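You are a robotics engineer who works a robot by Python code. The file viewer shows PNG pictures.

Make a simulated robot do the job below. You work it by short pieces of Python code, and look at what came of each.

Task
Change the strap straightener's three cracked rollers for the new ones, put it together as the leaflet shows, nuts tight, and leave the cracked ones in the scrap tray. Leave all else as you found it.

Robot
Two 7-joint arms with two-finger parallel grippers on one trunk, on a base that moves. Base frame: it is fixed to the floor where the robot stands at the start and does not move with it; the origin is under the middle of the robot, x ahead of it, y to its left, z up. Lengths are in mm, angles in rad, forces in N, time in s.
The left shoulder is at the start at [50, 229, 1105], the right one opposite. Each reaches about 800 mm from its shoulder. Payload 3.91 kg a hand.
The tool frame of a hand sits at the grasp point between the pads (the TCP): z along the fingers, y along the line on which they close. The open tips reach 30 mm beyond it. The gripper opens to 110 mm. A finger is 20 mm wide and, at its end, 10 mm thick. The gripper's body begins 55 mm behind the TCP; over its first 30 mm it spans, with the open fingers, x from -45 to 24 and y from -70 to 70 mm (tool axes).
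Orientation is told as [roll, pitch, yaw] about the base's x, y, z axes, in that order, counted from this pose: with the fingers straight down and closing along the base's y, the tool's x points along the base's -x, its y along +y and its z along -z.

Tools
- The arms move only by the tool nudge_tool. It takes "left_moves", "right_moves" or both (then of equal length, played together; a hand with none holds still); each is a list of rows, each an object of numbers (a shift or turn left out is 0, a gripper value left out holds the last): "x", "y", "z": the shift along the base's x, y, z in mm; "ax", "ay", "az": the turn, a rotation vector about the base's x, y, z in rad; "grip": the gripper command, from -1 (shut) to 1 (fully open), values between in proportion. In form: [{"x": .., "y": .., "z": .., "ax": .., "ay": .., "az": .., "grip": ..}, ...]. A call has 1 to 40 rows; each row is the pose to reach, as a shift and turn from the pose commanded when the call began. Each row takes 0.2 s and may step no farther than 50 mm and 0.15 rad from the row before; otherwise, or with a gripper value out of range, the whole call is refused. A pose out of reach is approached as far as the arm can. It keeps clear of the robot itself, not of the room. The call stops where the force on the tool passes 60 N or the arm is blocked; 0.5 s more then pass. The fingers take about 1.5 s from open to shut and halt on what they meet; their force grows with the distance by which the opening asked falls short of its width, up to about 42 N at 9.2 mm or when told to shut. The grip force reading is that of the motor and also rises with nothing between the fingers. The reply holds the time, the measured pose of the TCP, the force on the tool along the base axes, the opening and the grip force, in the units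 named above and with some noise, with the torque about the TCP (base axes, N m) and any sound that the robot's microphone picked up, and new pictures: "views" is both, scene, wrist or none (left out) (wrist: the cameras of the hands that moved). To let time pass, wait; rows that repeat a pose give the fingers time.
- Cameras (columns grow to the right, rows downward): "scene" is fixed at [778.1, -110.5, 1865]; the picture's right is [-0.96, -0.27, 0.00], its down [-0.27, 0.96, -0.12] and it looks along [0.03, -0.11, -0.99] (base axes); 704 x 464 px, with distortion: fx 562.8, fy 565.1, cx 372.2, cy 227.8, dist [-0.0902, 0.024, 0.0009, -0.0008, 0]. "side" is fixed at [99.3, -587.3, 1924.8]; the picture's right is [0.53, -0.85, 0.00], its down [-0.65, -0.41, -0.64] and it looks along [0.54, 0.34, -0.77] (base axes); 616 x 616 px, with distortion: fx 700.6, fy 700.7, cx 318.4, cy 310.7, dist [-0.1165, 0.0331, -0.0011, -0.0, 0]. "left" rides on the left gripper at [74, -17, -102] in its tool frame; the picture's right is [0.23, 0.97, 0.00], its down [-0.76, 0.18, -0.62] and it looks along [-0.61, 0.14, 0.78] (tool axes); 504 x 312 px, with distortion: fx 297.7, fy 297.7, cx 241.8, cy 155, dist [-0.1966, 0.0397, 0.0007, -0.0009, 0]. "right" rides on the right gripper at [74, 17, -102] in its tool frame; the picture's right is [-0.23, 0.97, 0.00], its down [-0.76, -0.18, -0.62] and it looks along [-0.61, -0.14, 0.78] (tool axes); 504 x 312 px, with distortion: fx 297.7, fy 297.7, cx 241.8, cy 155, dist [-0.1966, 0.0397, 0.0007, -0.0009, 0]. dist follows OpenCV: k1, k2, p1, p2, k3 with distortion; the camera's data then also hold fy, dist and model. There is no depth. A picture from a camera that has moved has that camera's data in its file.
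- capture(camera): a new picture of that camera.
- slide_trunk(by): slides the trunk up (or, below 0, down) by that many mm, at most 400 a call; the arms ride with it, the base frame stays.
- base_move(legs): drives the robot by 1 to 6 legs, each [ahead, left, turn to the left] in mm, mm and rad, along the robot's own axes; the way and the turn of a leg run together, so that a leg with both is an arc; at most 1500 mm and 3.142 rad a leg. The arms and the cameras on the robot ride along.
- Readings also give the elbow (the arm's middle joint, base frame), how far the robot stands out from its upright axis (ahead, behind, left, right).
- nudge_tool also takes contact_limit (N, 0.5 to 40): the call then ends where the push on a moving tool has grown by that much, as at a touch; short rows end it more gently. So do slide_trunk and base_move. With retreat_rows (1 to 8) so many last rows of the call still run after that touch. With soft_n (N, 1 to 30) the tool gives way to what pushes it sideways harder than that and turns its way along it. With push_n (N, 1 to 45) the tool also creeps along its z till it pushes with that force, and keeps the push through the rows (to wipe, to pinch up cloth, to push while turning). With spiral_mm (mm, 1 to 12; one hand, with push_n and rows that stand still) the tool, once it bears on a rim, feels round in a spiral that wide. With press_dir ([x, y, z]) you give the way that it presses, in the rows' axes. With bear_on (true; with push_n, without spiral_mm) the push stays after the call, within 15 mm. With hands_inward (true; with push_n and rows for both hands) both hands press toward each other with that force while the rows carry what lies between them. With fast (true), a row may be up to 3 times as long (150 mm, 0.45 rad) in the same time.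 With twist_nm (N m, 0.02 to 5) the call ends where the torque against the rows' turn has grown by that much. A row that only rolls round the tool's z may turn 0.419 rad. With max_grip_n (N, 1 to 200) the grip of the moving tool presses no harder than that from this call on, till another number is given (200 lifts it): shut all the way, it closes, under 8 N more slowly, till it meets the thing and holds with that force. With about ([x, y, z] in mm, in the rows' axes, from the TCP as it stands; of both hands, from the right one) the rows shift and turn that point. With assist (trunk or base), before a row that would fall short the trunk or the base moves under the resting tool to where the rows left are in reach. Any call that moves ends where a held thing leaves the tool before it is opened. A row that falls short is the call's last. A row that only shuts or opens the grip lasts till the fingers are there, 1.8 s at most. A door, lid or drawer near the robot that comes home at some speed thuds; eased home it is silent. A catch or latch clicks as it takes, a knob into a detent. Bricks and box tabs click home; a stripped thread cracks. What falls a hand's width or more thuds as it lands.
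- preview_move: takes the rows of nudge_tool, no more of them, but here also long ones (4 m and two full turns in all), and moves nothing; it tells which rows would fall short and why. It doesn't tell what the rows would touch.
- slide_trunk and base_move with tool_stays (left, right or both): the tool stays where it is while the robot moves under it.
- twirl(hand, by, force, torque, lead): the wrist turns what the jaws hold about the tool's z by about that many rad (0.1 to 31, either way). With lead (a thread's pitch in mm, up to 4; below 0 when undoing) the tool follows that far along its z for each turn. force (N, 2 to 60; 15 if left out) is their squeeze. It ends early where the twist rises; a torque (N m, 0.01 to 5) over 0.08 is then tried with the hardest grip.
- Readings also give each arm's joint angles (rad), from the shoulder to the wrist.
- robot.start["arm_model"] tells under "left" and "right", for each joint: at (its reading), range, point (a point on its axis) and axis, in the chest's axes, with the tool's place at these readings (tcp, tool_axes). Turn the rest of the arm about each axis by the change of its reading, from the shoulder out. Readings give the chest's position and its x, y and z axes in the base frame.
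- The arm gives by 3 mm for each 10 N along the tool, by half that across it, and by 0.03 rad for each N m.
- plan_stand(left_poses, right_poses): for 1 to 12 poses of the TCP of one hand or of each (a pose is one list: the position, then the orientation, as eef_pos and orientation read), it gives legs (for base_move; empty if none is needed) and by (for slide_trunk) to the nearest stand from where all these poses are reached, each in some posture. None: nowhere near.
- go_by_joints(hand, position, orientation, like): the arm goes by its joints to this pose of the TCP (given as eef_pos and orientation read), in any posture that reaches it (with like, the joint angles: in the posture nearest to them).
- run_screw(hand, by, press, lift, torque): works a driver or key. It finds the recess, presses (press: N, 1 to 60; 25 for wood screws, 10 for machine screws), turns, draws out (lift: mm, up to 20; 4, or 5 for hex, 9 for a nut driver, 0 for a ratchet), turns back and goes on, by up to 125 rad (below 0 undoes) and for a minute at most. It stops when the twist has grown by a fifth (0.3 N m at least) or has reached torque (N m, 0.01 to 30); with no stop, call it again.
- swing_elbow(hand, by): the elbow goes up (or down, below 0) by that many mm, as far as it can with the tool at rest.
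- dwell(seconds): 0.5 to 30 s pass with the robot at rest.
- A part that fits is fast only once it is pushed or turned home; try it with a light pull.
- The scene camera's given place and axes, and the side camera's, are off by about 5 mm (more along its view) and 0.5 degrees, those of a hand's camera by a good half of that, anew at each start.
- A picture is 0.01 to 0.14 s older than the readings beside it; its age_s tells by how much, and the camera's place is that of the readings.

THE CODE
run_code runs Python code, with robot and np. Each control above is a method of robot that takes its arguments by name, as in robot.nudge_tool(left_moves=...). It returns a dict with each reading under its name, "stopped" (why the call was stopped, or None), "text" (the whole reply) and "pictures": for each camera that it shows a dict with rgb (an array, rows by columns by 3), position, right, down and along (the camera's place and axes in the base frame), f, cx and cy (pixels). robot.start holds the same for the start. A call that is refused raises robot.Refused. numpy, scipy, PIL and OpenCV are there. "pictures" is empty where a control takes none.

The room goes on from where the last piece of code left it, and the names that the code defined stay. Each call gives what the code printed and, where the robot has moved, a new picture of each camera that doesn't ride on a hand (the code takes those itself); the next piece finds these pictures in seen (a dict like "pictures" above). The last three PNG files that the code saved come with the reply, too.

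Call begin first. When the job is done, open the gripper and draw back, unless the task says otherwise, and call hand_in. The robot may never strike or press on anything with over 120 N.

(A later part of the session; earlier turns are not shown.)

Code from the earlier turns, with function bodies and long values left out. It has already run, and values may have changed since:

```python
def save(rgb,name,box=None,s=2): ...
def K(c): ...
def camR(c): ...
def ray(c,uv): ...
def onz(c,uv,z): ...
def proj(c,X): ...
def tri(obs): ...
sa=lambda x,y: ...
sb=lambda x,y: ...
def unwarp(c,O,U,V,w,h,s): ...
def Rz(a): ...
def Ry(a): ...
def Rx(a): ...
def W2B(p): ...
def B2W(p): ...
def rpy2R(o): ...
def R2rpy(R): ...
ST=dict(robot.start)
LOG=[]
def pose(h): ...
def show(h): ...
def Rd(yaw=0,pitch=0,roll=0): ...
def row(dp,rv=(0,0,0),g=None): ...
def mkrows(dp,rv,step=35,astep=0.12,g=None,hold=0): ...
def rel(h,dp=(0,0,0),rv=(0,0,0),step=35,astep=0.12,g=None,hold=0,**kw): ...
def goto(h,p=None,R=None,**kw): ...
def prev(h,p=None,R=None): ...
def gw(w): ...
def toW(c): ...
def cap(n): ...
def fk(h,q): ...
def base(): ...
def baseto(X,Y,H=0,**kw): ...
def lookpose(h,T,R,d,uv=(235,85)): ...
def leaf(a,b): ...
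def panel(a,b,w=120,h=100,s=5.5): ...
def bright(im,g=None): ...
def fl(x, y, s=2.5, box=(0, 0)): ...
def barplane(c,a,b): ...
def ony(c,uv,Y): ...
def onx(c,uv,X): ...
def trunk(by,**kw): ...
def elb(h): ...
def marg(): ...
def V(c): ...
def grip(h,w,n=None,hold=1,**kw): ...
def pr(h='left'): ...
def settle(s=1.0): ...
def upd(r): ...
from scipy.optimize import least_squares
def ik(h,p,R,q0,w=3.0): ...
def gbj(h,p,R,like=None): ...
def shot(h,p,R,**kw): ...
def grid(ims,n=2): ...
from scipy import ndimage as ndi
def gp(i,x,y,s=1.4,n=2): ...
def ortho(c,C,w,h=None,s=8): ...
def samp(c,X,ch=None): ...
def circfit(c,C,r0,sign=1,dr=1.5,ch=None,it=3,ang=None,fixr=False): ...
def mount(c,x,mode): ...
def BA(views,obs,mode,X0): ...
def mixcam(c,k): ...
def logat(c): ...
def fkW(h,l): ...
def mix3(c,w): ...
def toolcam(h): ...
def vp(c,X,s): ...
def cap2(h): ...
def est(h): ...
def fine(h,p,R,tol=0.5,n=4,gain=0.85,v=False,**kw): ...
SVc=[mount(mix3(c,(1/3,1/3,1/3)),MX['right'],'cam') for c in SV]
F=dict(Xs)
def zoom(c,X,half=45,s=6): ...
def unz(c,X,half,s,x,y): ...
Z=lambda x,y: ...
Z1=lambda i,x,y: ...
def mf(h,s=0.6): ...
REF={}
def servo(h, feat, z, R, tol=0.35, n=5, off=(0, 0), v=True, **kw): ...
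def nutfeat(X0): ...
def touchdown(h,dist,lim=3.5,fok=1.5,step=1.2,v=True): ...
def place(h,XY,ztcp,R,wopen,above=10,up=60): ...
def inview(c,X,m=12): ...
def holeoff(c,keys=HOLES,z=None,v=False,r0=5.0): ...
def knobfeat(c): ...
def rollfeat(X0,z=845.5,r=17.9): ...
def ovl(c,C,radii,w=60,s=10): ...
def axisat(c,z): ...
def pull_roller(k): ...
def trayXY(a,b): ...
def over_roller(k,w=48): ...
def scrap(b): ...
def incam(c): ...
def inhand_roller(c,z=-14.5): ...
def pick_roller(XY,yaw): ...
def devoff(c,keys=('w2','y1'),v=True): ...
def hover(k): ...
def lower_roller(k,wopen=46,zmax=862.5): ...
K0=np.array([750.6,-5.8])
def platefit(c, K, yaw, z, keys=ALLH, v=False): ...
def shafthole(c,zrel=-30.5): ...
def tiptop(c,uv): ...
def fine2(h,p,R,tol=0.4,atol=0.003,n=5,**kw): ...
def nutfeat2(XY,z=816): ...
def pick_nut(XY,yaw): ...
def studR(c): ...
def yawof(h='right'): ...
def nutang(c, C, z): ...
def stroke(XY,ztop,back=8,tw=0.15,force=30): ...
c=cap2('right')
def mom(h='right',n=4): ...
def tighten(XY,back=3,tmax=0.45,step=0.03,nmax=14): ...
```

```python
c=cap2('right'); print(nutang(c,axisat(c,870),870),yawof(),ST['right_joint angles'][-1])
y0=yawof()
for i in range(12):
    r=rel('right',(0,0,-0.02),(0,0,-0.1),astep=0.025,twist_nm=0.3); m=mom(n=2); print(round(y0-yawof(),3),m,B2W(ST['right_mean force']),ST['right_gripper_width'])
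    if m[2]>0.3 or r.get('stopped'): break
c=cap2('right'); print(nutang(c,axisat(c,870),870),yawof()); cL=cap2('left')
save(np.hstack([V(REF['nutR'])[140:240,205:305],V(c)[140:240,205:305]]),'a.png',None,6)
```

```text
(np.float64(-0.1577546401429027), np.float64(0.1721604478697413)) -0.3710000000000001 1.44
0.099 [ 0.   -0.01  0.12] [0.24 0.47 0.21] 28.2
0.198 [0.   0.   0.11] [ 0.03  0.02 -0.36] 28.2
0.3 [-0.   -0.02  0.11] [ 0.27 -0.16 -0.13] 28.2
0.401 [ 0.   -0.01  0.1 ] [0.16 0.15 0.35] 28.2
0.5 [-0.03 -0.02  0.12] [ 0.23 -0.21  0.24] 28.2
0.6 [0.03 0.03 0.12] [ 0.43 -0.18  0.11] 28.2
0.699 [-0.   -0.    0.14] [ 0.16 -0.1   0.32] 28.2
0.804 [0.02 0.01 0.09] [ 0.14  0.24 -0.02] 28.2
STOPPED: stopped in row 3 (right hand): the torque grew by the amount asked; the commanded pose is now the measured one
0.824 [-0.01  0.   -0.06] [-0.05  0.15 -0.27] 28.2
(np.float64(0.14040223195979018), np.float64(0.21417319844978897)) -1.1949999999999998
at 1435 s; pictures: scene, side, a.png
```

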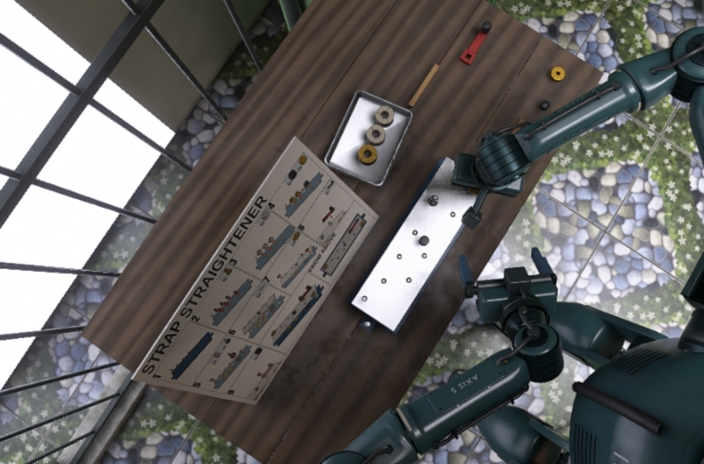

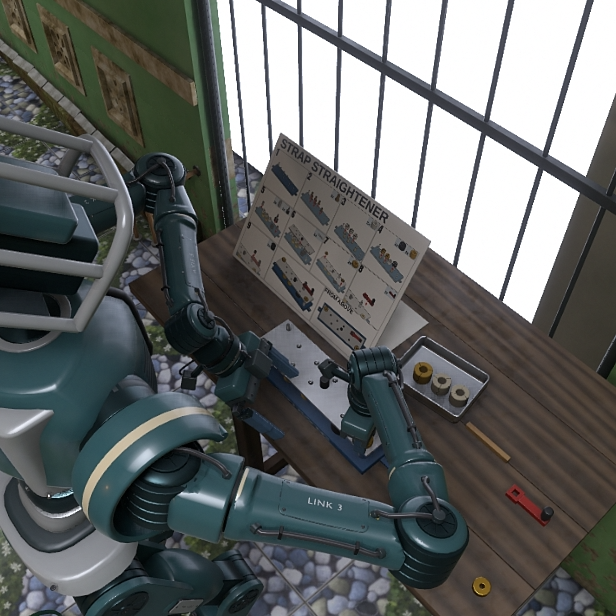

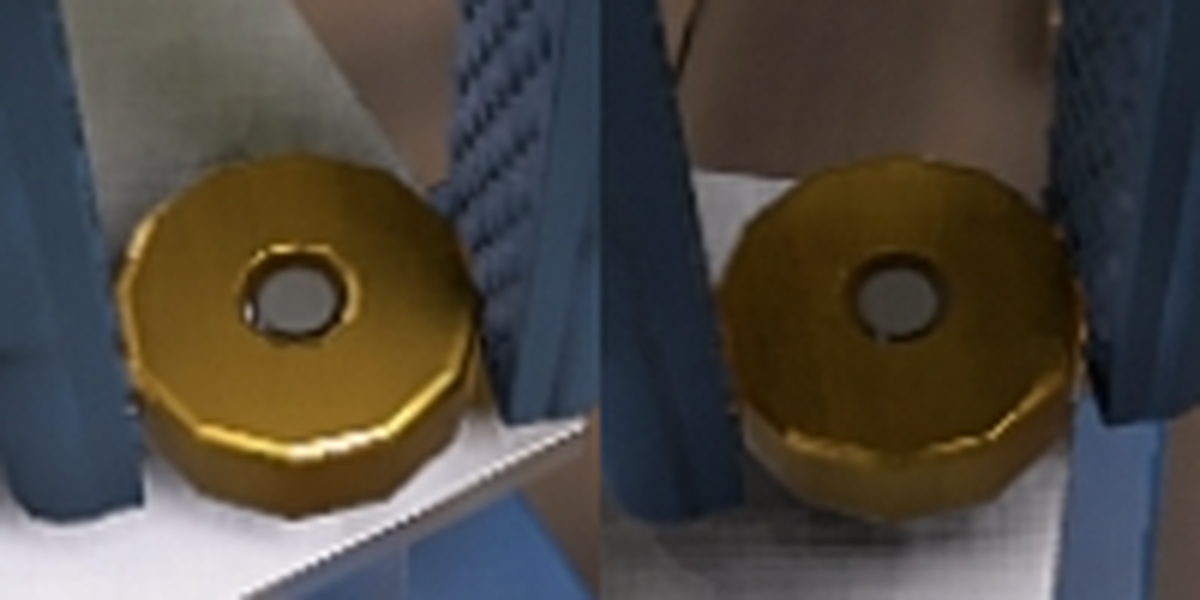

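```python
def confirm(tmax=0.45,step=0.012,n=10):
    y0=yawof()
    for i in range(n):
        r=rel('right',(0,0,0),(0,0,-step)); m=mom(n=2); print(round((i+1)*step,3),round(y0-yawof(),3),m,B2W(ST['right_mean force']),ST['right_gripper_width'])
        if m[2]>tmax: break
    return (i+1)*step
a=confirm()
c=cap2('right'); print(nutang(c,axisat(c,870),870),yawof())
```

```text
0.012 0.004 [-0.02  0.03  0.14] [ 0.26 -0.34  0.09] 28.2
0.024 0.018 [-0.01  0.02  0.15] [ 0.09 -0.4   0.28] 28.2
0.036 0.027 [0.01 0.   0.14] [ 0.16 -0.05  0.06] 28.2
0.048 0.044 [-0.03  0.    0.15] [ 0.25 -0.11  0.39] 28.2
0.06 0.056 [-0.01  0.01  0.15] [ 0.09 -0.2   0.43] 28.2
0.072 0.063 [-0.   -0.    0.15] [0.19 0.09 0.2 ] 28.2
0.084 0.078 [-0.02 -0.01  0.15] [0.21 0.13 0.45] 28.2
0.096 0.093 [-0.01 -0.02  0.15] [ 0.34 -0.38 -0.01] 28.2
0.108 0.1 [-0.01  0.    0.14] [ 0.12 -0.27 -0.39] 28.2
0.12 0.114 [-0.   -0.    0.15] [ 0.25  0.11 -0.02] 28.2
(np.float64(0.049011198623072356), np.float64(0.22699575946341558)) -1.3090000000000004
at 1449 s; pictures: scene, side
```

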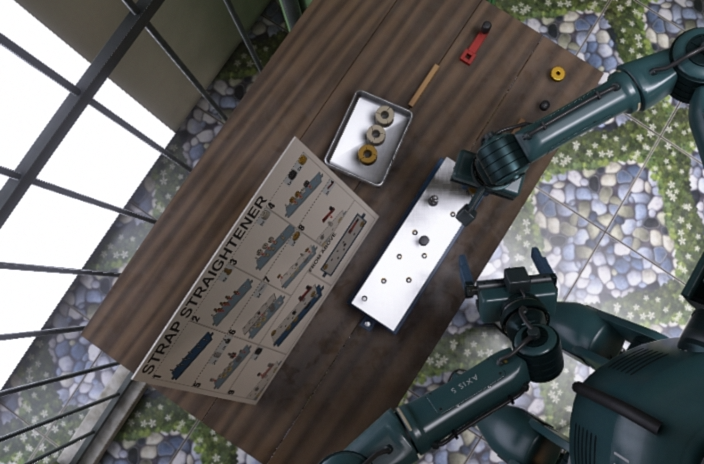

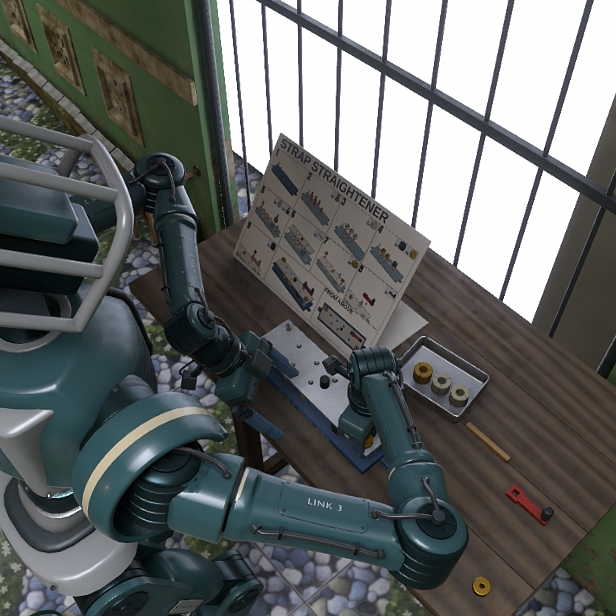

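```python
def studdepth(c,XY,z=870):
    C,r,e=circfit(c,[XY[0],XY[1],z],4.2,1,1.2,(1,0,-1))
    v=(C-c['position']); hv=v[:2]/np.linalg.norm(v[:2]); a0=np.arctan2(hv[1],hv[0]); tn=np.linalg.norm(v[:2])/-v[2]
    O,ro,eo=circfit(c,C,14.4,-1,1.2,(1,0.3,-1.3),ang=a0+np.linspace(-1.9,1.9,90))
    S,rs,es=circfit(c,C,2.9,-1,0.9,(0,0,1),ang=a0+np.linspace(-2.0,2.0,60),fixr=True)
    return np.round([((C-S)[:2]@hv)/tn,((O-S)[:2]@hv)/tn,r,ro,es],2)
print('orig R',[studdepth(x,[722.5,-141.0]) for x in(REF['nutR'],SVc[0],SVc[7])])
print('orig L',studdepth(REF['nutL'],[784.8,138]))
print('now',studdepth(c,[722.6,-141.4]))
grip('right',42); rel('right',(0,0,0),(0,0,2*np.pi/6),astep=0.14); settle(); c=cap2('right'); print('now',studdepth(c,[722.6,-141.4]),yawof())
save(np.hstack([ovl(x,circfit(x,[722.6,-141,870],4.2,1,1.5,(1,0,-1))[0],[3],16,40) for x in(REF['nutR'],c)]),'a.png',None,1)
print([ (round(l['time']),l['right_moment'][2]) for l in LOG if 400<l['time']<416 and 'right_moment' in l])
```

```text
orig R [array([ 0.1 , -0.21,  4.1 , 14.39,  0.08]), array([-0.7 , -1.73,  4.08, 14.25,  0.07]), array([ 0.04, -0.07,  4.17, 13.95,  0.07])]
orig L [ 0.06 -0.03  4.11 14.37  0.08]
now [ 0.22 -1.2   4.11 14.69  0.1 ]
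now [-0.08 -0.41  4.05 14.38  0.04] -0.2630000000000002
[(400, -0.01), (401, -0.02), (402, 0.02), (402, 0.01), (402, -0.03), (403, 0.02), (404, 0.01), (404, 0.0), (405, 0.04), (406, -0.02), (406, -0.01), (407, -0.01), (408, -0.1), (408, -0.04), (409, -0.1), (410, -0.04), (411, -0.02), (412, -0.05), (413, -0.02), (414, -0.04)]
at 1452 s; pictures: scene, side, a.png
```

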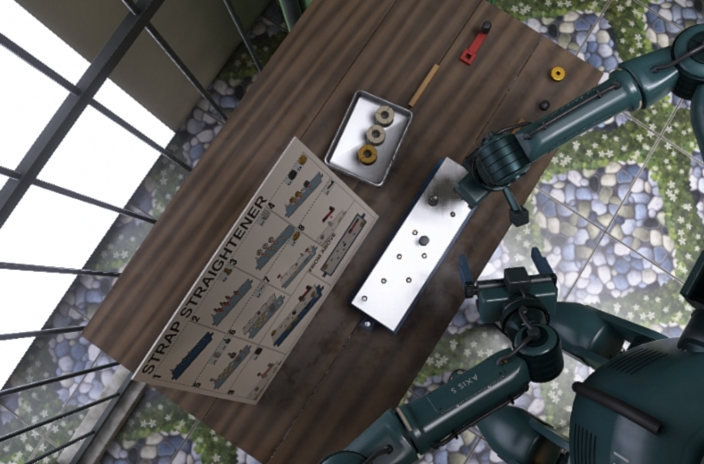

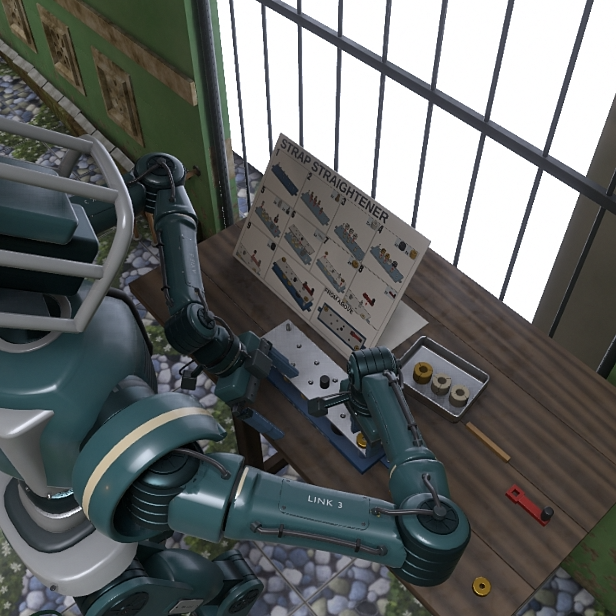

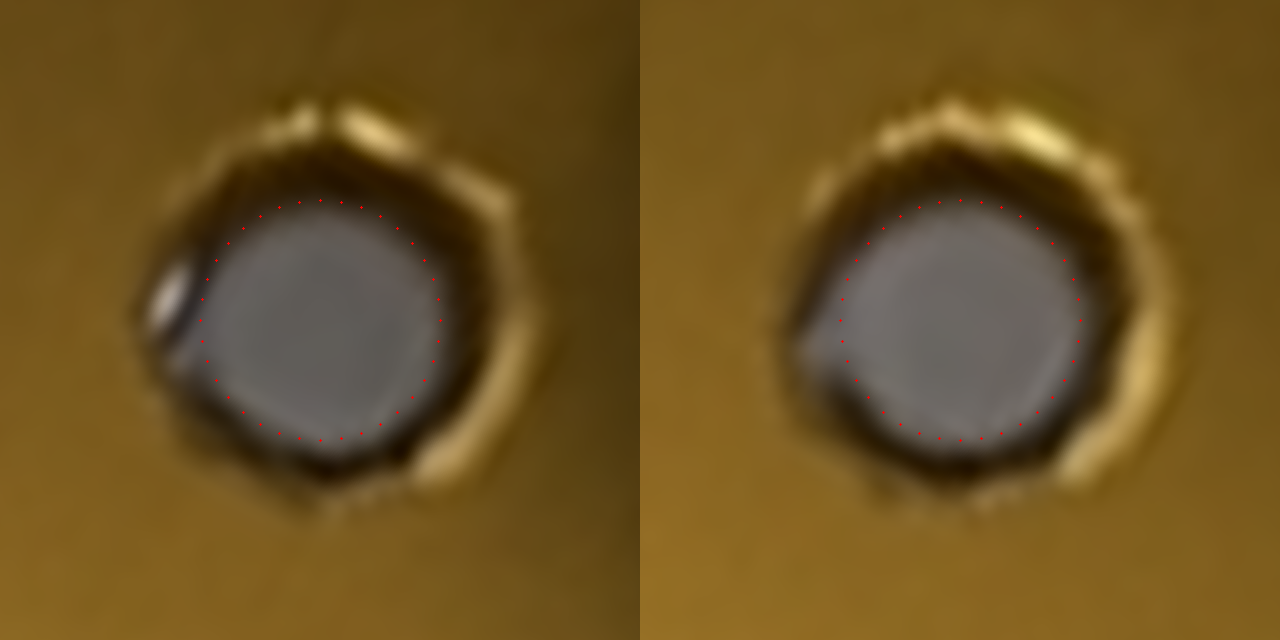

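```python
y1=yawof()+2*np.pi/6; rel('right',(0,0,0),(0,0,2*np.pi/6),astep=0.14)
c=servo('right',lambda c:circfit(c,[722.6,-141.4,869.8],4.2,1,1.5,(1,0,-1))[0],888.1,Rd(y1),tol=0.4,n=4,v=False)
grip('right',0,200); print(mf('right'),ST['right_gripper_width'],mom()); y0=yawof()
for i in range(14):
    r=rel('right',(0,0,-0.01),(0,0,-0.06),astep=0.02); m0=ST['right_moment'][2]; m=mom(n=2); print(round(y0-yawof(),3),m0,m,B2W(ST['right_mean force']),ST['right_gripper_width'])
    if m[2]>0.3 or r.get('stopped'): break
```

```text
[-0.07  0.32  0.03] 28.1 [ 0.02 -0.01  0.  ]
0.053 0.36 [-0.01  0.    0.19] [0.58 0.37 0.4 ] 28.1
0.117 0.38 [-0.   -0.04  0.16] [2.62 2.06 0.16] 28.1
0.171 0.36 [-0.   -0.    0.18] [ 0.12 -0.11 -0.13] 28.1
0.23 0.36 [0.04 0.02 0.14] [ 0.55 -0.01  0.11] 28.1
0.289 0.39 [0.01 0.   0.15] [ 0.07 -0.18  0.28] 28.1
0.348 0.37 [0.01 0.   0.17] [ 0.07  0.35 -0.57] 28.1
0.414 0.42 [-0.01  0.01  0.18] [2.03 2.05 0.2 ] 28.2
0.471 0.42 [ 0.01 -0.03  0.16] [0.08 0.02 0.52] 28.2
0.529 0.43 [-0.02 -0.02  0.2 ] [1.93 1.53 0.11] 28.2
0.596 0.44 [ 0.01 -0.01  0.21] [-0.06 -0.39 -0.25] 28.2
0.653 0.5 [-0.11  0.03  0.2 ] [-0.17  0.18  0.19] 28.2
0.714 0.47 [-0.02 -0.02  0.21] [ 0.57 -0.22 -0.02] 28.2
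0.772 0.45 [-0.01 -0.01  0.24] [ 0.04 -0.68  0.04] 28.2
0.837 0.26 [ 0.02 -0.04  0.17] [ 0.07  0.94 -3.02] 28.3
at 1489 s; pictures: scene, side
```

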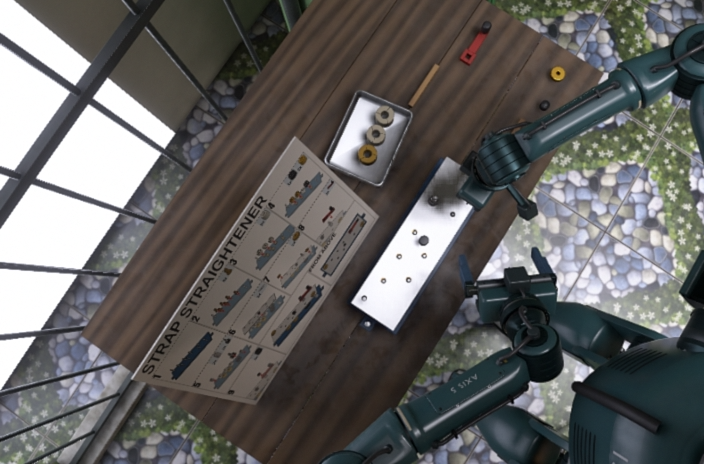

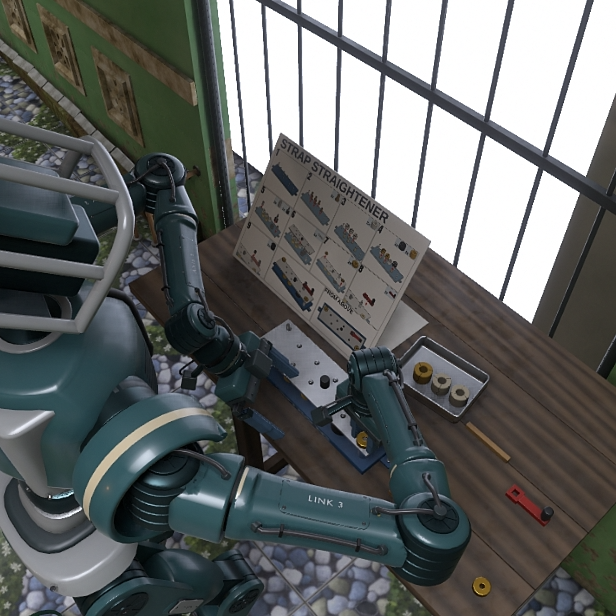

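```python
print([l['text'] for l in LOG[-60:] if 'heard' in l['text']])
rel('right',(0,0,0),(0,0,0.008)); grip('right',44); settle(0.6); c=cap2('right'); print(studdepth(c,[722.6,-141.4]),nutang(c,axisat(c,870),869.7))
rel('right',(0,0,45),step=10); settle(0.6); cL=cap2('left'); save(zoom(cL,[735,-120,860],60,8),'a.png',None,1)
goto('right',[720,-330,930],Rd(0),g=gw(46)); goto('right',[701,-440,868],Rd(0)); settle(); cA=cap2('right')
C=circfit(cA,[701,-440,816],4.3,1,2.5); print(C,nutang(cA,C[0],816)); save(ovl(cA,C[0],[4,14.6],50,14),'b.png',None,1)
```

```text
[]
[-0.35 -0.79  4.08 14.41  0.08] (np.float64(-0.20630720234625657), np.float64(0.15652764090231447))
(array([ 700.84, -439.63,  816.  ]), np.float64(4.355060281302839), np.float64(0.0794380246997173)) (np.float64(-0.251793472370331), np.float64(0.20449061304444757))
at 1498 s; pictures: scene, side, a.png, b.png
```

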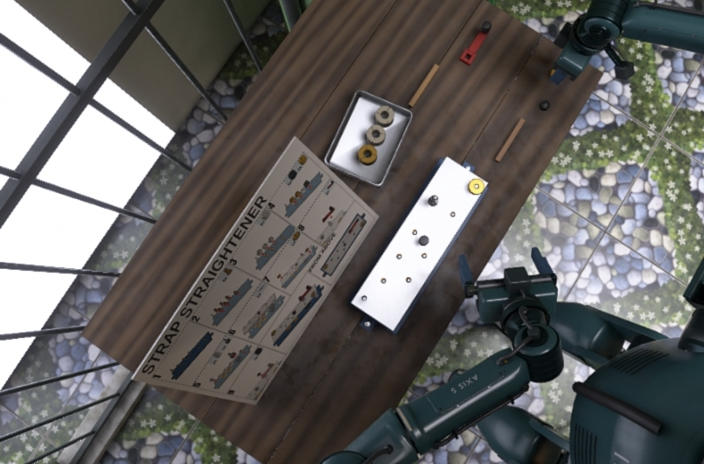

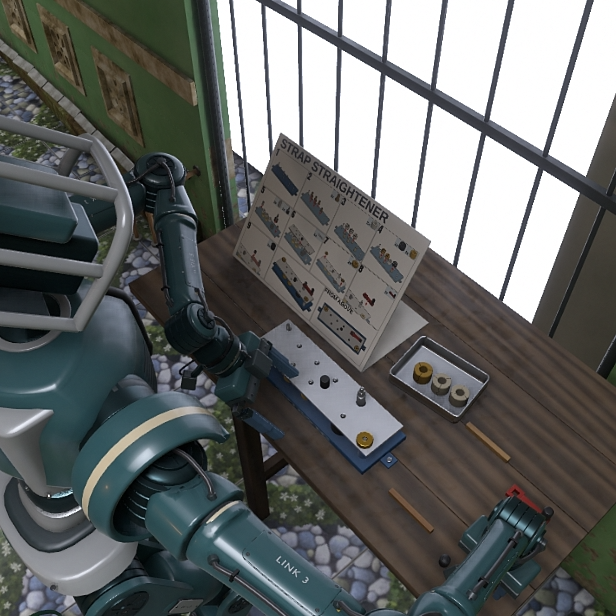

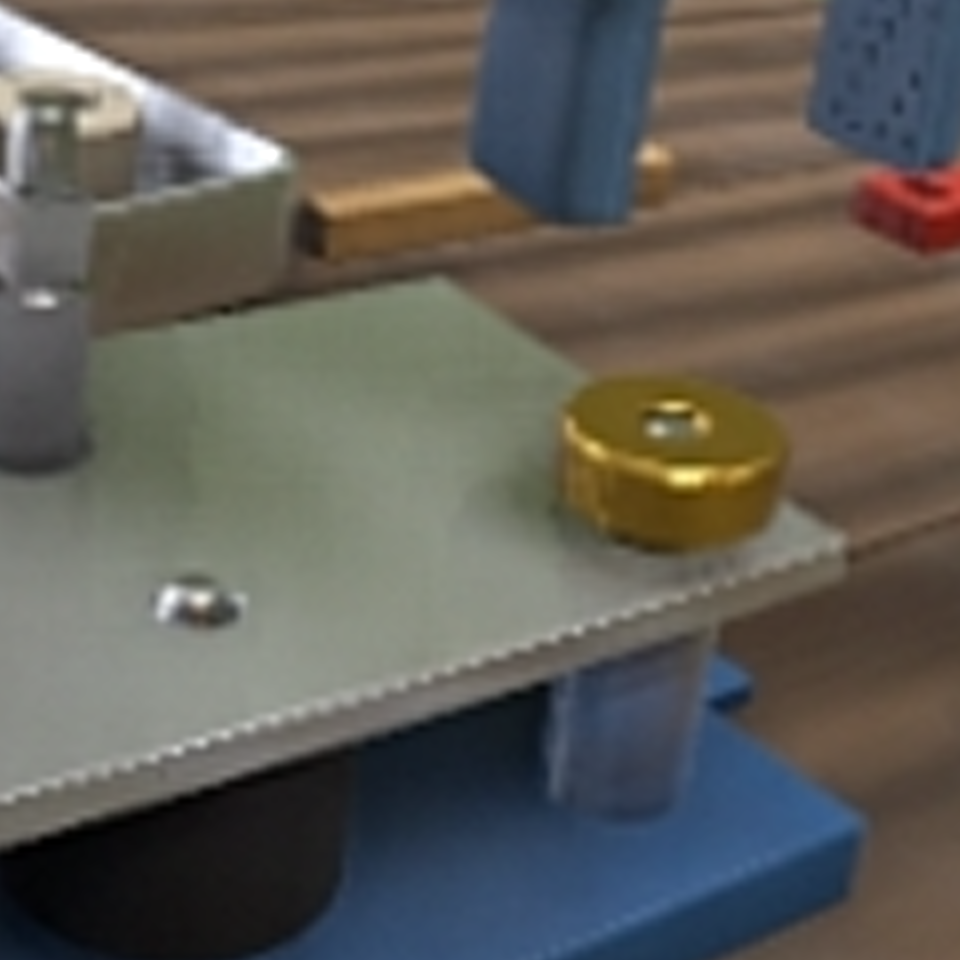

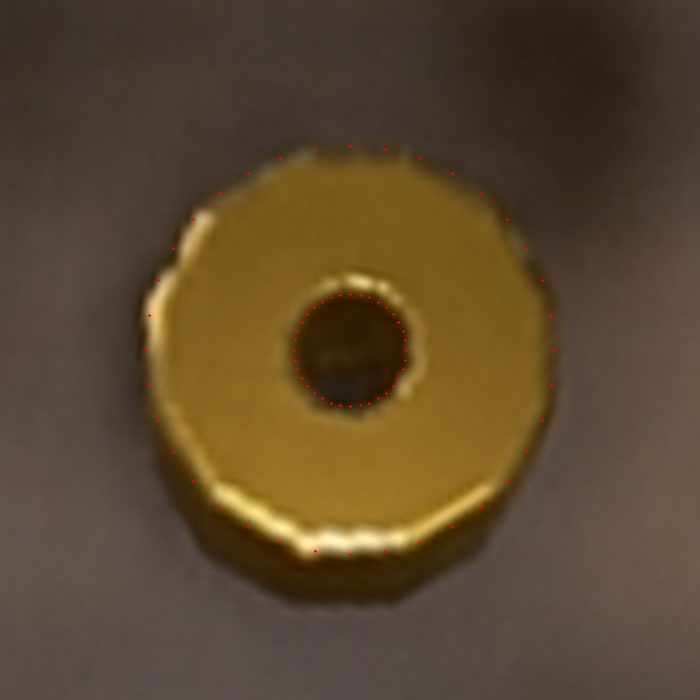

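```python
c=pick_nut([700.84,-439.63],0.01); cN=c
goto('left',[650,120,1000],Rd(-0.9,-0.7)); 
RL=Rd(-1.3,-0.6); pL=lookpose('left',[784.8,137.6,870],RL,330); print(pL); prev('left',pL,RL); goto('left',pL,RL); show('left')
goto('right',[720,-300,960],Rd(0)); goto('right',[760,60,955],Rd(0)); goto('right',[784.8,105,925],Rd(0)); settle(); cA=cap2('right')
print(platefit(cA,K0,0,855.6,v=True))
cL=cap2('left')
save(np.hstack([ovl(cA,[784.8,137.8,869],[3,4],40,15),zoom(cL,[784.8,137.6,860],30,10)]),'b.png',None,1); save(V(cA),'a.png',None,2)
```

```text
err [-0.04 -0.52 -1.09] [2.45 2.9  1.61]
  err [-0.54 -0.39  0.81] [3.39 1.38 1.36]
  err [ 0.67  0.31 -0.81] [-4.47 -2.84  1.33]
  err [-0.37 -0.26  0.61] [-4.13 -2.85  0.96]
  err [-0.42  0.52  0.81] [2.63 2.18 0.05]
  err [ 0.17 -0.28 -0.35] [2.45 2.23 0.55]
[ 701.55 -439.15  834.65]
[-0.3   0.1   0.09] 28.4
in hand (array([ -0.02,   0.23, -18.3 ]), np.float64(4.237386352740735), np.float64(0.041848392864824197)) ref (array([  0.46,   0.36, -18.3 ]), np.float64(4.094813666155574), np.float64(0.06349833419394721))
[733.86 294.46 995.39]
every row is in reach
left W [732.43 295.69 993.6 ] rpy [0.004, -0.604, -1.303] F [-0.47  0.17  0.8 ] M [ 0.01 -0.03 -0.01] w 110.0 gf 0.0 q [ 1.79  1.24 -1.97  2.05  1.91 -0.86 -0.67] t 1514.3
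    w1 [0.08 0.09] 5.08 0.07
    w2 [ 0.06 -0.02] 4.99 0.06
    y1 [-0.1   0.03] 5.06 0.07
    y2 [-0.05 -0.11] 5.04 0.07
(array([751.18,  -6.52]), np.float64(-0.002186921644218928), np.float64(1.002860004003582), 4)
at 1521 s; pictures: scene, side, b.png, a.png
```

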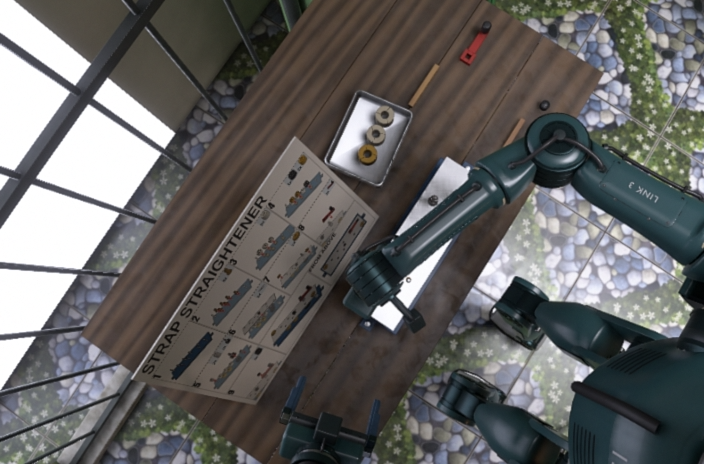

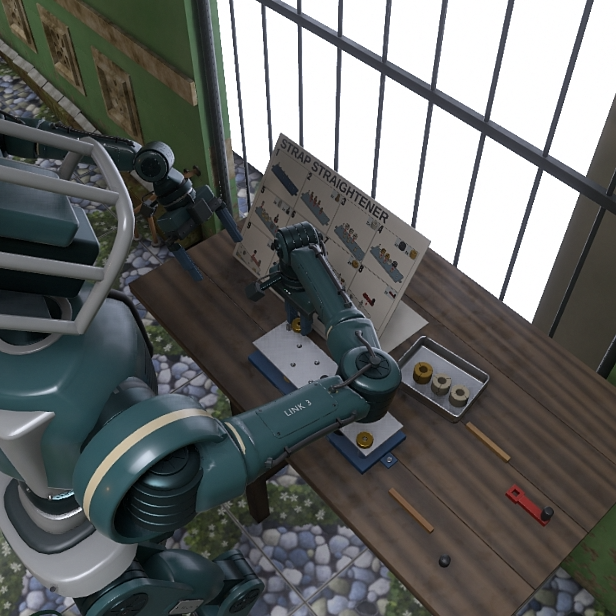

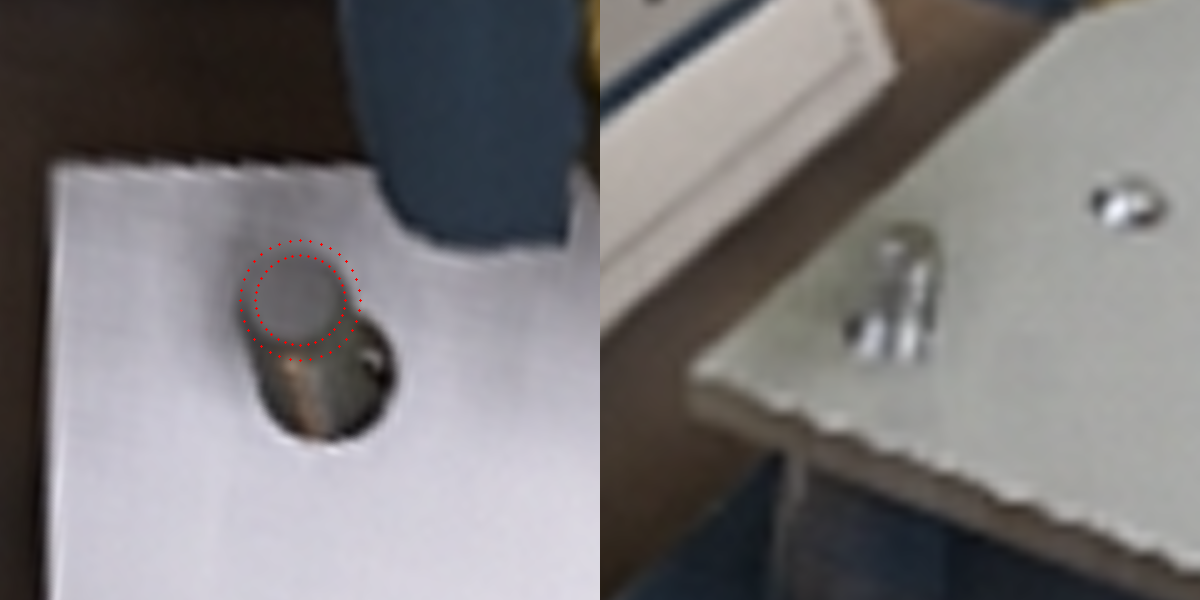

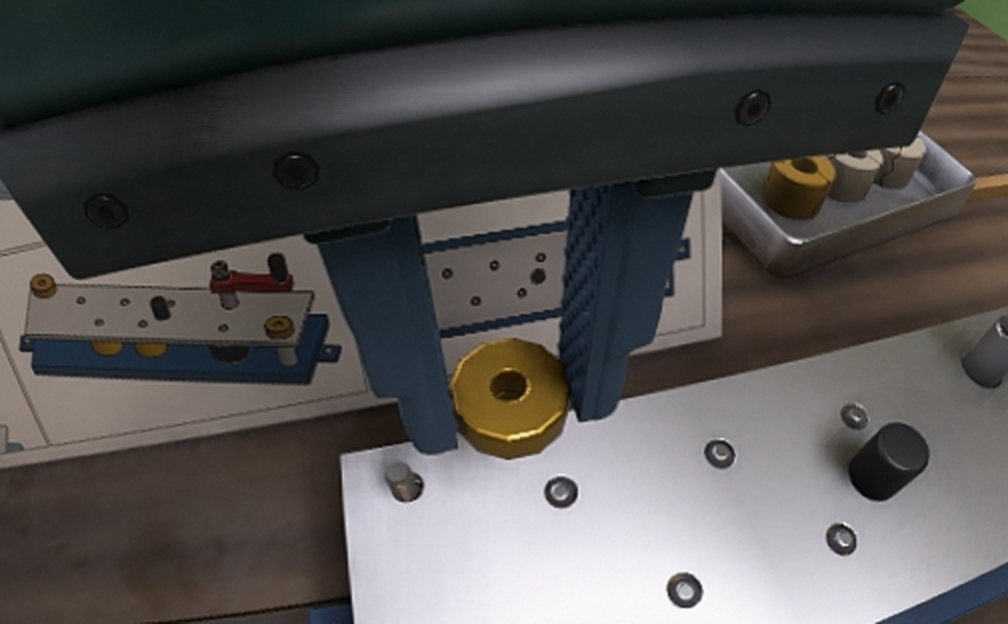

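```python
w1A=circfit(cA,F['w1'],5,1,1.8); dL=np.array([784.8,137.9])-w1A[0][:2]; print(w1A,dL)
def studL(c): return circfit(c,F['w1'],5,1,1.8)[0][:2]+dL
goto('right',[784.8,137.7,920],Rd(0),step=10); goto('right',[784.8,137.7,906],Rd(0),step=5)
c=servo('right',studL,905,Rd(0),tol=0.35,n=5,off=(0,-0.2)); print(c['tcp3'])
ok=touchdown('right',16,lim=3,fok=1.5,step=0.8); c=cap2('right'); print(ok,c['tcp3'],studL(c))
if ok and c['tcp3'][2]<894.5:
    r=rel('right',(0,0,-0.4),(0,0,-1.3),astep=0.1,twist_nm=0.3); f=mf('right'); print(f,B2W(ST['right_moment']),est('right')[0]); show('right')
    rel('right',(0,0,2.2),step=0.5,contact_limit=5); f=mf('right'); print('pull',f,est('right')[0])
cL=cap2('left'); save(np.hstack([zoom(cL,[784.8,137.6,865],30,10),zoom(c,[784.8,137.6,868],50,6)]),'a.png',None,1)
```

```text
(array([773.65,  92.53, 855.74]), np.float64(5.078380556791338), np.float64(0.07178204959709601)) [11.15 45.37]
  err [ 0.18 -0.88 -1.93] [ 5.33  3.91 -0.43]
  err [ 0.35 -0.47 -0.14] [1.2  2.15 4.96]
  err [-0.18  0.32 -0.1 ] [1.46 1.67 4.97]
  err [ 0.14 -0.14  0.05] [-2.01 -0.62 -1.83]
[784.12 138.35 904.95]
STOPPED: stopped in row 16 (right hand): the force on the tool changed by as much as was asked; the commanded pose now 
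touch [786.35 137.97 895.9 ] [ 0.02 -0.19  2.52]
True [785.56 138.24 896.1 ] [785.48 138.31]
at 1532 s; pictures: scene, side, a.png
```

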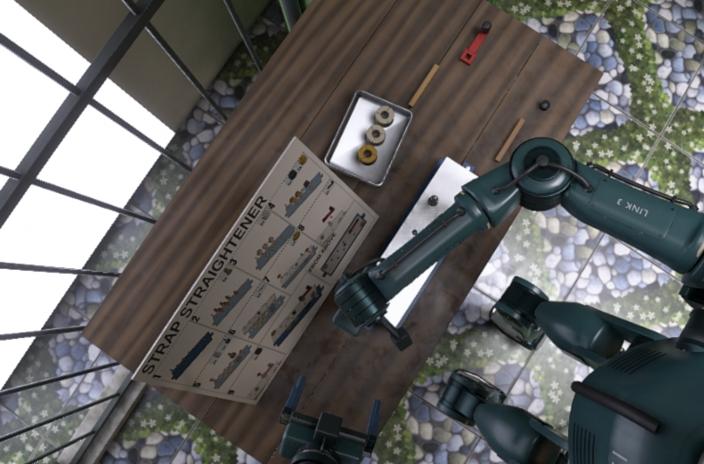

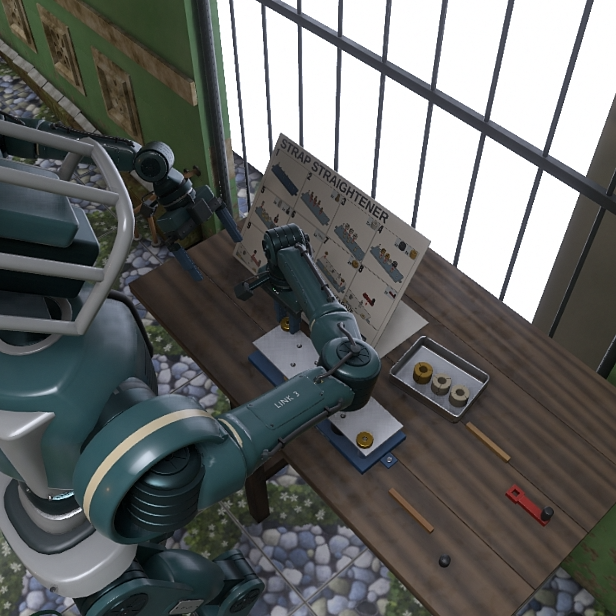

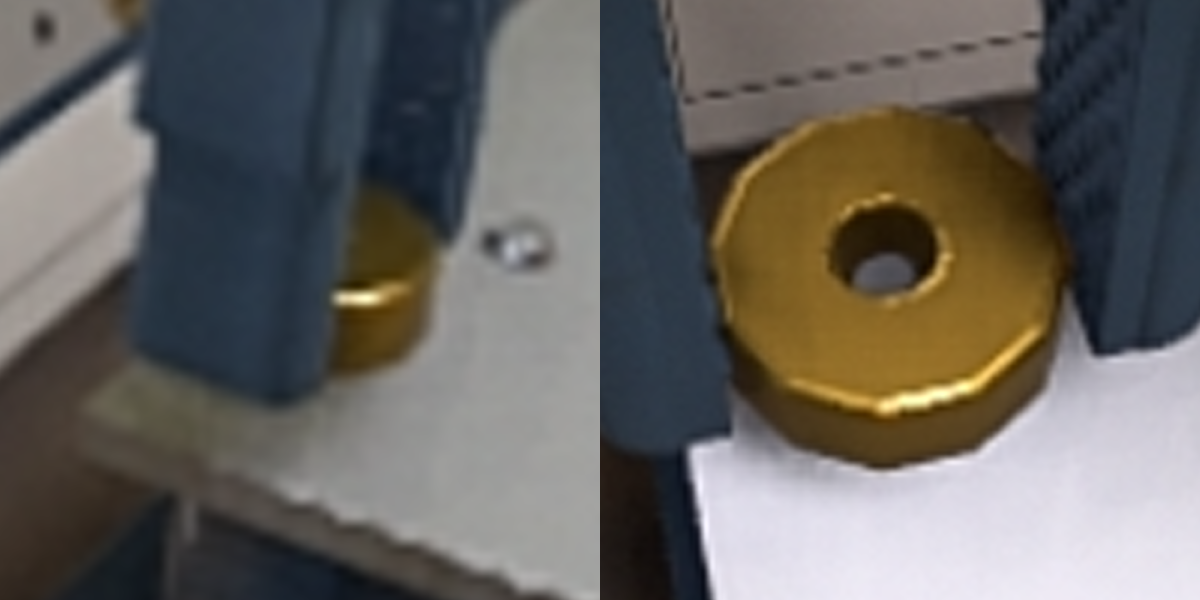

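```python
print(platefit(c,K0,0,855.6,keys=['w1','w2','y1']))
r=rel('right',(0,0,-0.4),(0,0,-1.3),astep=0.1,twist_nm=0.3); f=mf('right'); print(f,B2W(ST['right_moment']),est('right')[0]); show('right')
rel('right',(0,0,2.4),step=0.5,contact_limit=5); f=mf('right'); print('pull',f,est('right')[0])
```

```text
(array([751.9 ,  -6.02]), np.float64(-0.0026972227309241766), np.float64(0.9992165842513041), 3)
[ 0.21 -0.02  2.67] [-0.01  0.02  0.02] [785.   137.93 896.15]
right W [786.42 138.09 895.6 ] rpy [0.001, 0.001, -1.297] F [-0.43 -0.65  2.3 ] M [-0.01  0.02  0.02] w 28.4 gf 27.3 q [ 1.24  0.03 -1.45  1.26  1.22 -1.57  2.52] t 1535.6
pull [-0.3   1.27 -5.06] [785.12 137.61 896.02]
at 1538 s; pictures: scene, side
```

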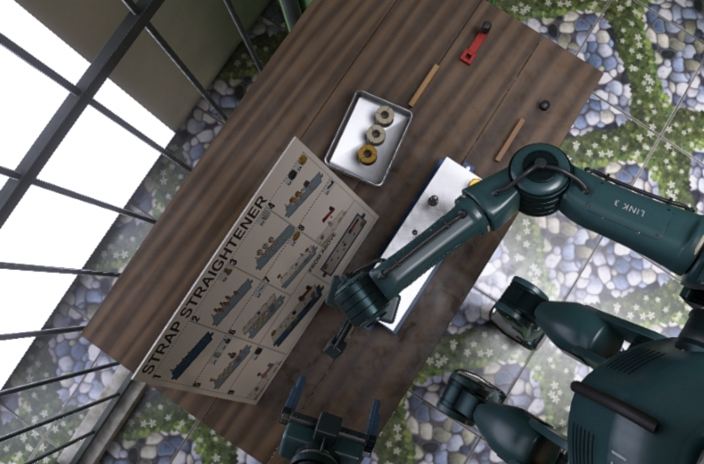

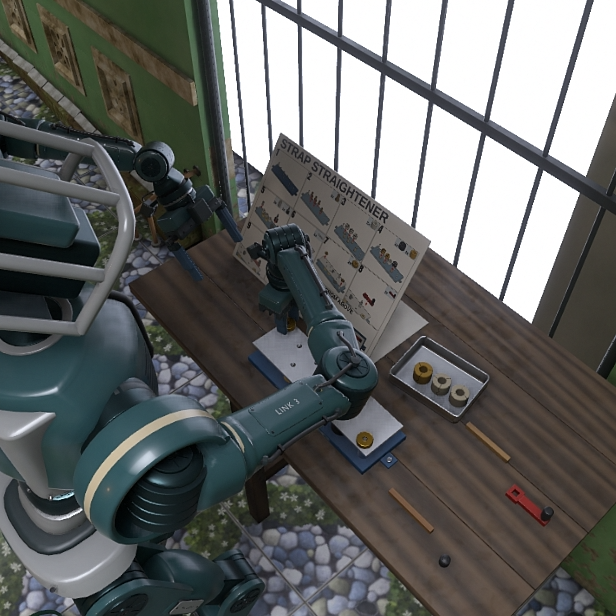

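```python
rel('right',(0,0,-1.4)); rel('left',(0,30,10))
totL=1.3
for i in range(4):
    grip('right',42)
    st,t=stroke([784.9,138.0],870+0.2*(25.6-totL)+0.3); totL+=t; print('total',totL,elb('right'))
    if st: break
c=cap2('right'); print(studdepth(c,[784.9,138],871.8)); save(V(c),'a.png',None,2)
```

```text
centred [785.27 137.12 893.88] (array([784.67, 137.6 , 875.16]), np.float64(4.299740936514999), np.float64(0.0642607711563346)) vertex (np.float64(-0.011986430074345876), np.float64(0.2035604329494394)) hand 0.011206734209356861
[ 0.53 -0.22  0.28] 28.4
turned 4.186 [-1.67  2.39 -0.29] [ 0.06  0.03 -0.04]
right W [784.92 137.85 892.5 ] rpy [0.001, 0.007, -1.296] F [-2.64  2.12  0.3 ] M [ 0.06  0.03 -0.04] w 28.4 gf 24.6 q [ 1.23  0.03 -1.45  1.26  1.22 -1.56  2.51] t 1560.7
total 5.486 [ 665.96 -139.41 1090.8 ]
centred [783.97 138.1  892.31] (array([785.25, 137.98, 874.32]), np.float64(4.278122792514676), np.float64(0.067727333858427)) vertex (np.float64(-0.03353979901742249), np.float64(0.06922189734091873)) hand 0.010206734209356971
[0.04 0.44 0.17] 28.4
turned 4.191000000000001 [ 1.25  3.41 -0.15] [ 0.08 -0.14  0.03]
right W [784.82 137.5  891.6 ] rpy [-0.001, 0.008, -1.3] F [ 1.05  4.09 -0.4 ] M [ 0.08 -0.14  0.03] w 28.4 gf 27.7 q [ 1.22  0.03 -1.45  1.26  1.21 -1.56  2.51] t 1582.2
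total 9.677 [ 663.25 -137.41 1091.1 ]
centred [784.63 137.51 891.51] (array([784.94, 137.8 , 873.48]), np.float64(4.296302267142494), np.float64(0.06873304832323582)) vertex (np.float64(-0.004968304113418605), np.float64(0.2503735982592956)) hand 0.013206734209356641
[0.25 0.4  0.27] 28.4
turned 4.192 [-1.74  2.47 -0.02] [ 0.05 -0.04  0.03]
right W [785.07 138.73 890.4 ] rpy [0.0, 0.006, -1.299] F [-1.89  2.77 -0.3 ] M [ 0.05 -0.04  0.03] w 28.4 gf 24.6 q [ 1.23  0.03 -1.47  1.26  1.22 -1.55  2.52] t 1602.0
total 13.869 [ 663.   -135.92 1093.2 ]
centred [784.78 136.85 890.39] (array([785.05, 137.09, 872.65]), np.float64(4.285115938825629), np.float64(0.0645259749216017)) vertex (np.float64(0.00043801199552462815), np.float64(0.24443242177279378)) hand 0.005206734209356634
[-0.03  0.14 -0.05] 28.3
turned 4.188000000000001 [-1.36  1.91  0.06] [ 0.01 -0.02  0.  ]
right W [783.96 138.6  891.  ] rpy [0.001, 0.002, -1.303] F [-1.6   1.81 -1.  ] M [ 0.01 -0.02  0.  ] w 28.3 gf 27.1 q [ 1.22  0.02 -1.45  1.25  1.2  -1.56  2.52] t 1621.7
total 18.057000000000002 [ 663.95 -137.3  1090.3 ]
[ 1.81  0.47  4.08 14.53  0.07]
at 1622 s; pictures: scene, side, a.png
```

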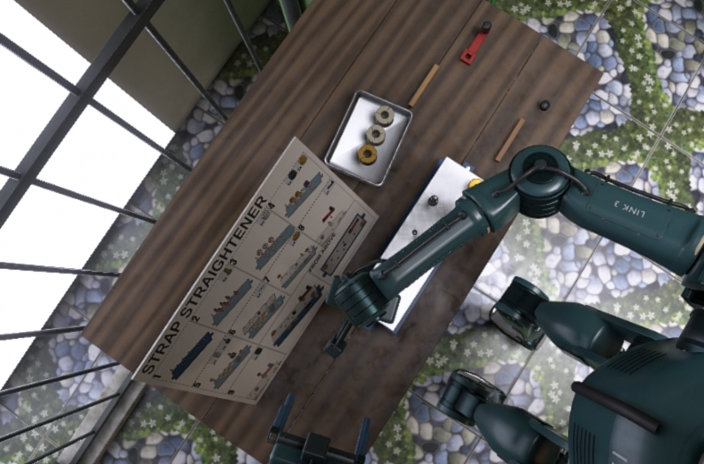

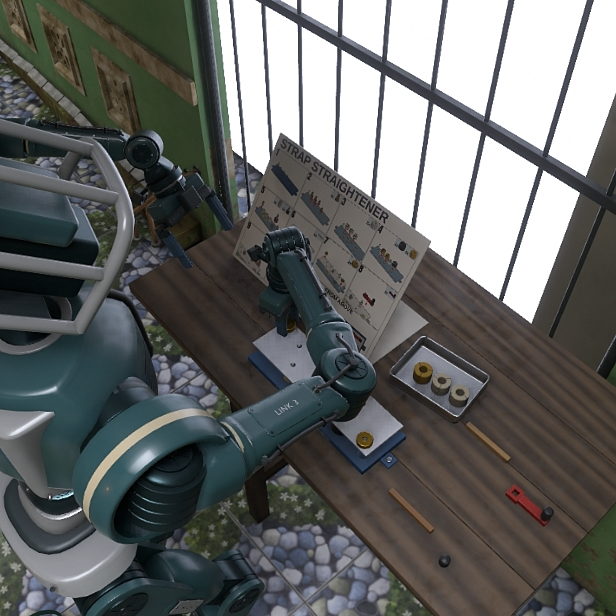

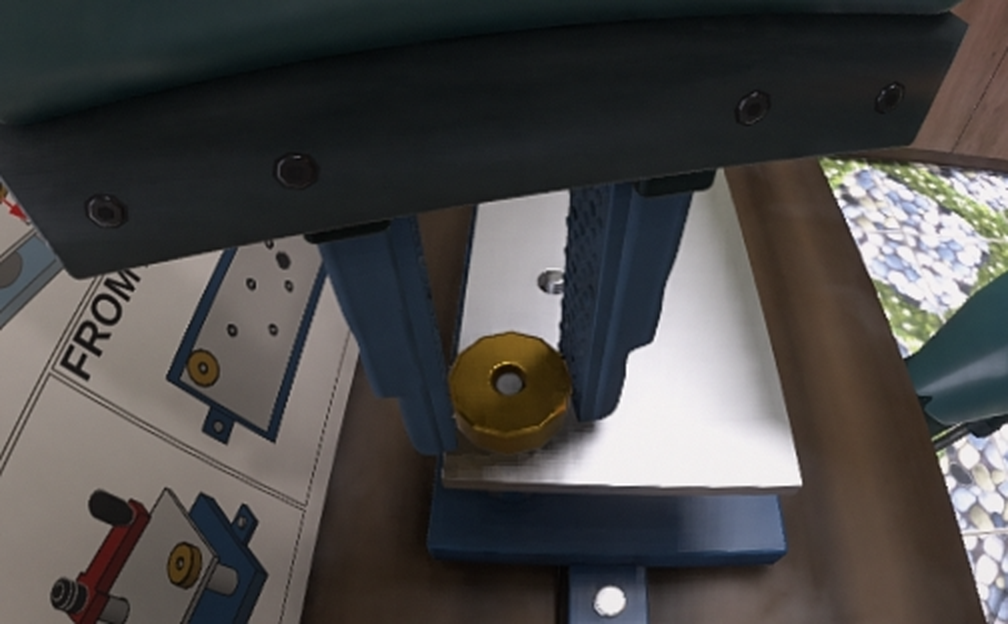

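```python
for i in range(3):
    grip('right',42)
    st,t=stroke([784.9,138.0],max(870,870+0.2*(25.6-totL)+0.3)); totL+=t; print('total',totL,elb('right'))
    if st: break
c=cap2('right'); print(studdepth(c,[784.9,138],870))
```

```text
centred [785.08 137.88 889.55] (array([785.17, 138.11, 871.81]), np.float64(4.2530082493548385), np.float64(0.06998301494885259)) vertex (np.float64(0.006977617861832038), np.float64(0.20627350922488893)) hand 0.006206734209356524
[0.01 0.   0.3 ] 28.3
turned 4.189 [-1.27  2.6  -0.14] [-0.02  0.01  0.01]
right W [785.5  138.02 888.2 ] rpy [-0.002, 0.003, -1.303] F [-1.52  3.61 -0.3 ] M [-0.02  0.01  0.01] w 28.3 gf 24.3 q [ 1.23  0.02 -1.46  1.25  1.22 -1.55  2.52] t 1640.2
total 22.246000000000002 [ 665.02 -137.39 1088.7 ]
centred [785.05 137.24 888.27] (array([785.44, 137.5 , 870.97]), np.float64(4.208285212608766), np.float64(0.07130803762420833)) vertex (np.float64(0.0034583983396189225), np.float64(0.22777301313033682)) hand 0.005206734209356634
[0.   0.13 0.07] 28.1
STOPPED: stopped in row 32 (right hand): the torque grew by the amount asked; the commanded pose is now the measured on
turned 3.358 [-0.37  1.17 -0.03] [ 0.02 -0.01 -0.04]
right W [785.6  137.01 888.2 ] rpy [-0.003, 0.002, -0.473] F [-0.02  0.41 -0.4 ] M [ 0.02 -0.01 -0.04] w 28.1 gf 27.3 q [ 1.27  0.02 -1.53  1.25  1.28 -1.51  1.7 ] t 1660.5
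total 25.604000000000003 [ 668.3  -137.85 1102.7 ]
[ 0.25 -0.29  4.12 14.45  0.08]
at 1661 s; pictures: scene, side
```

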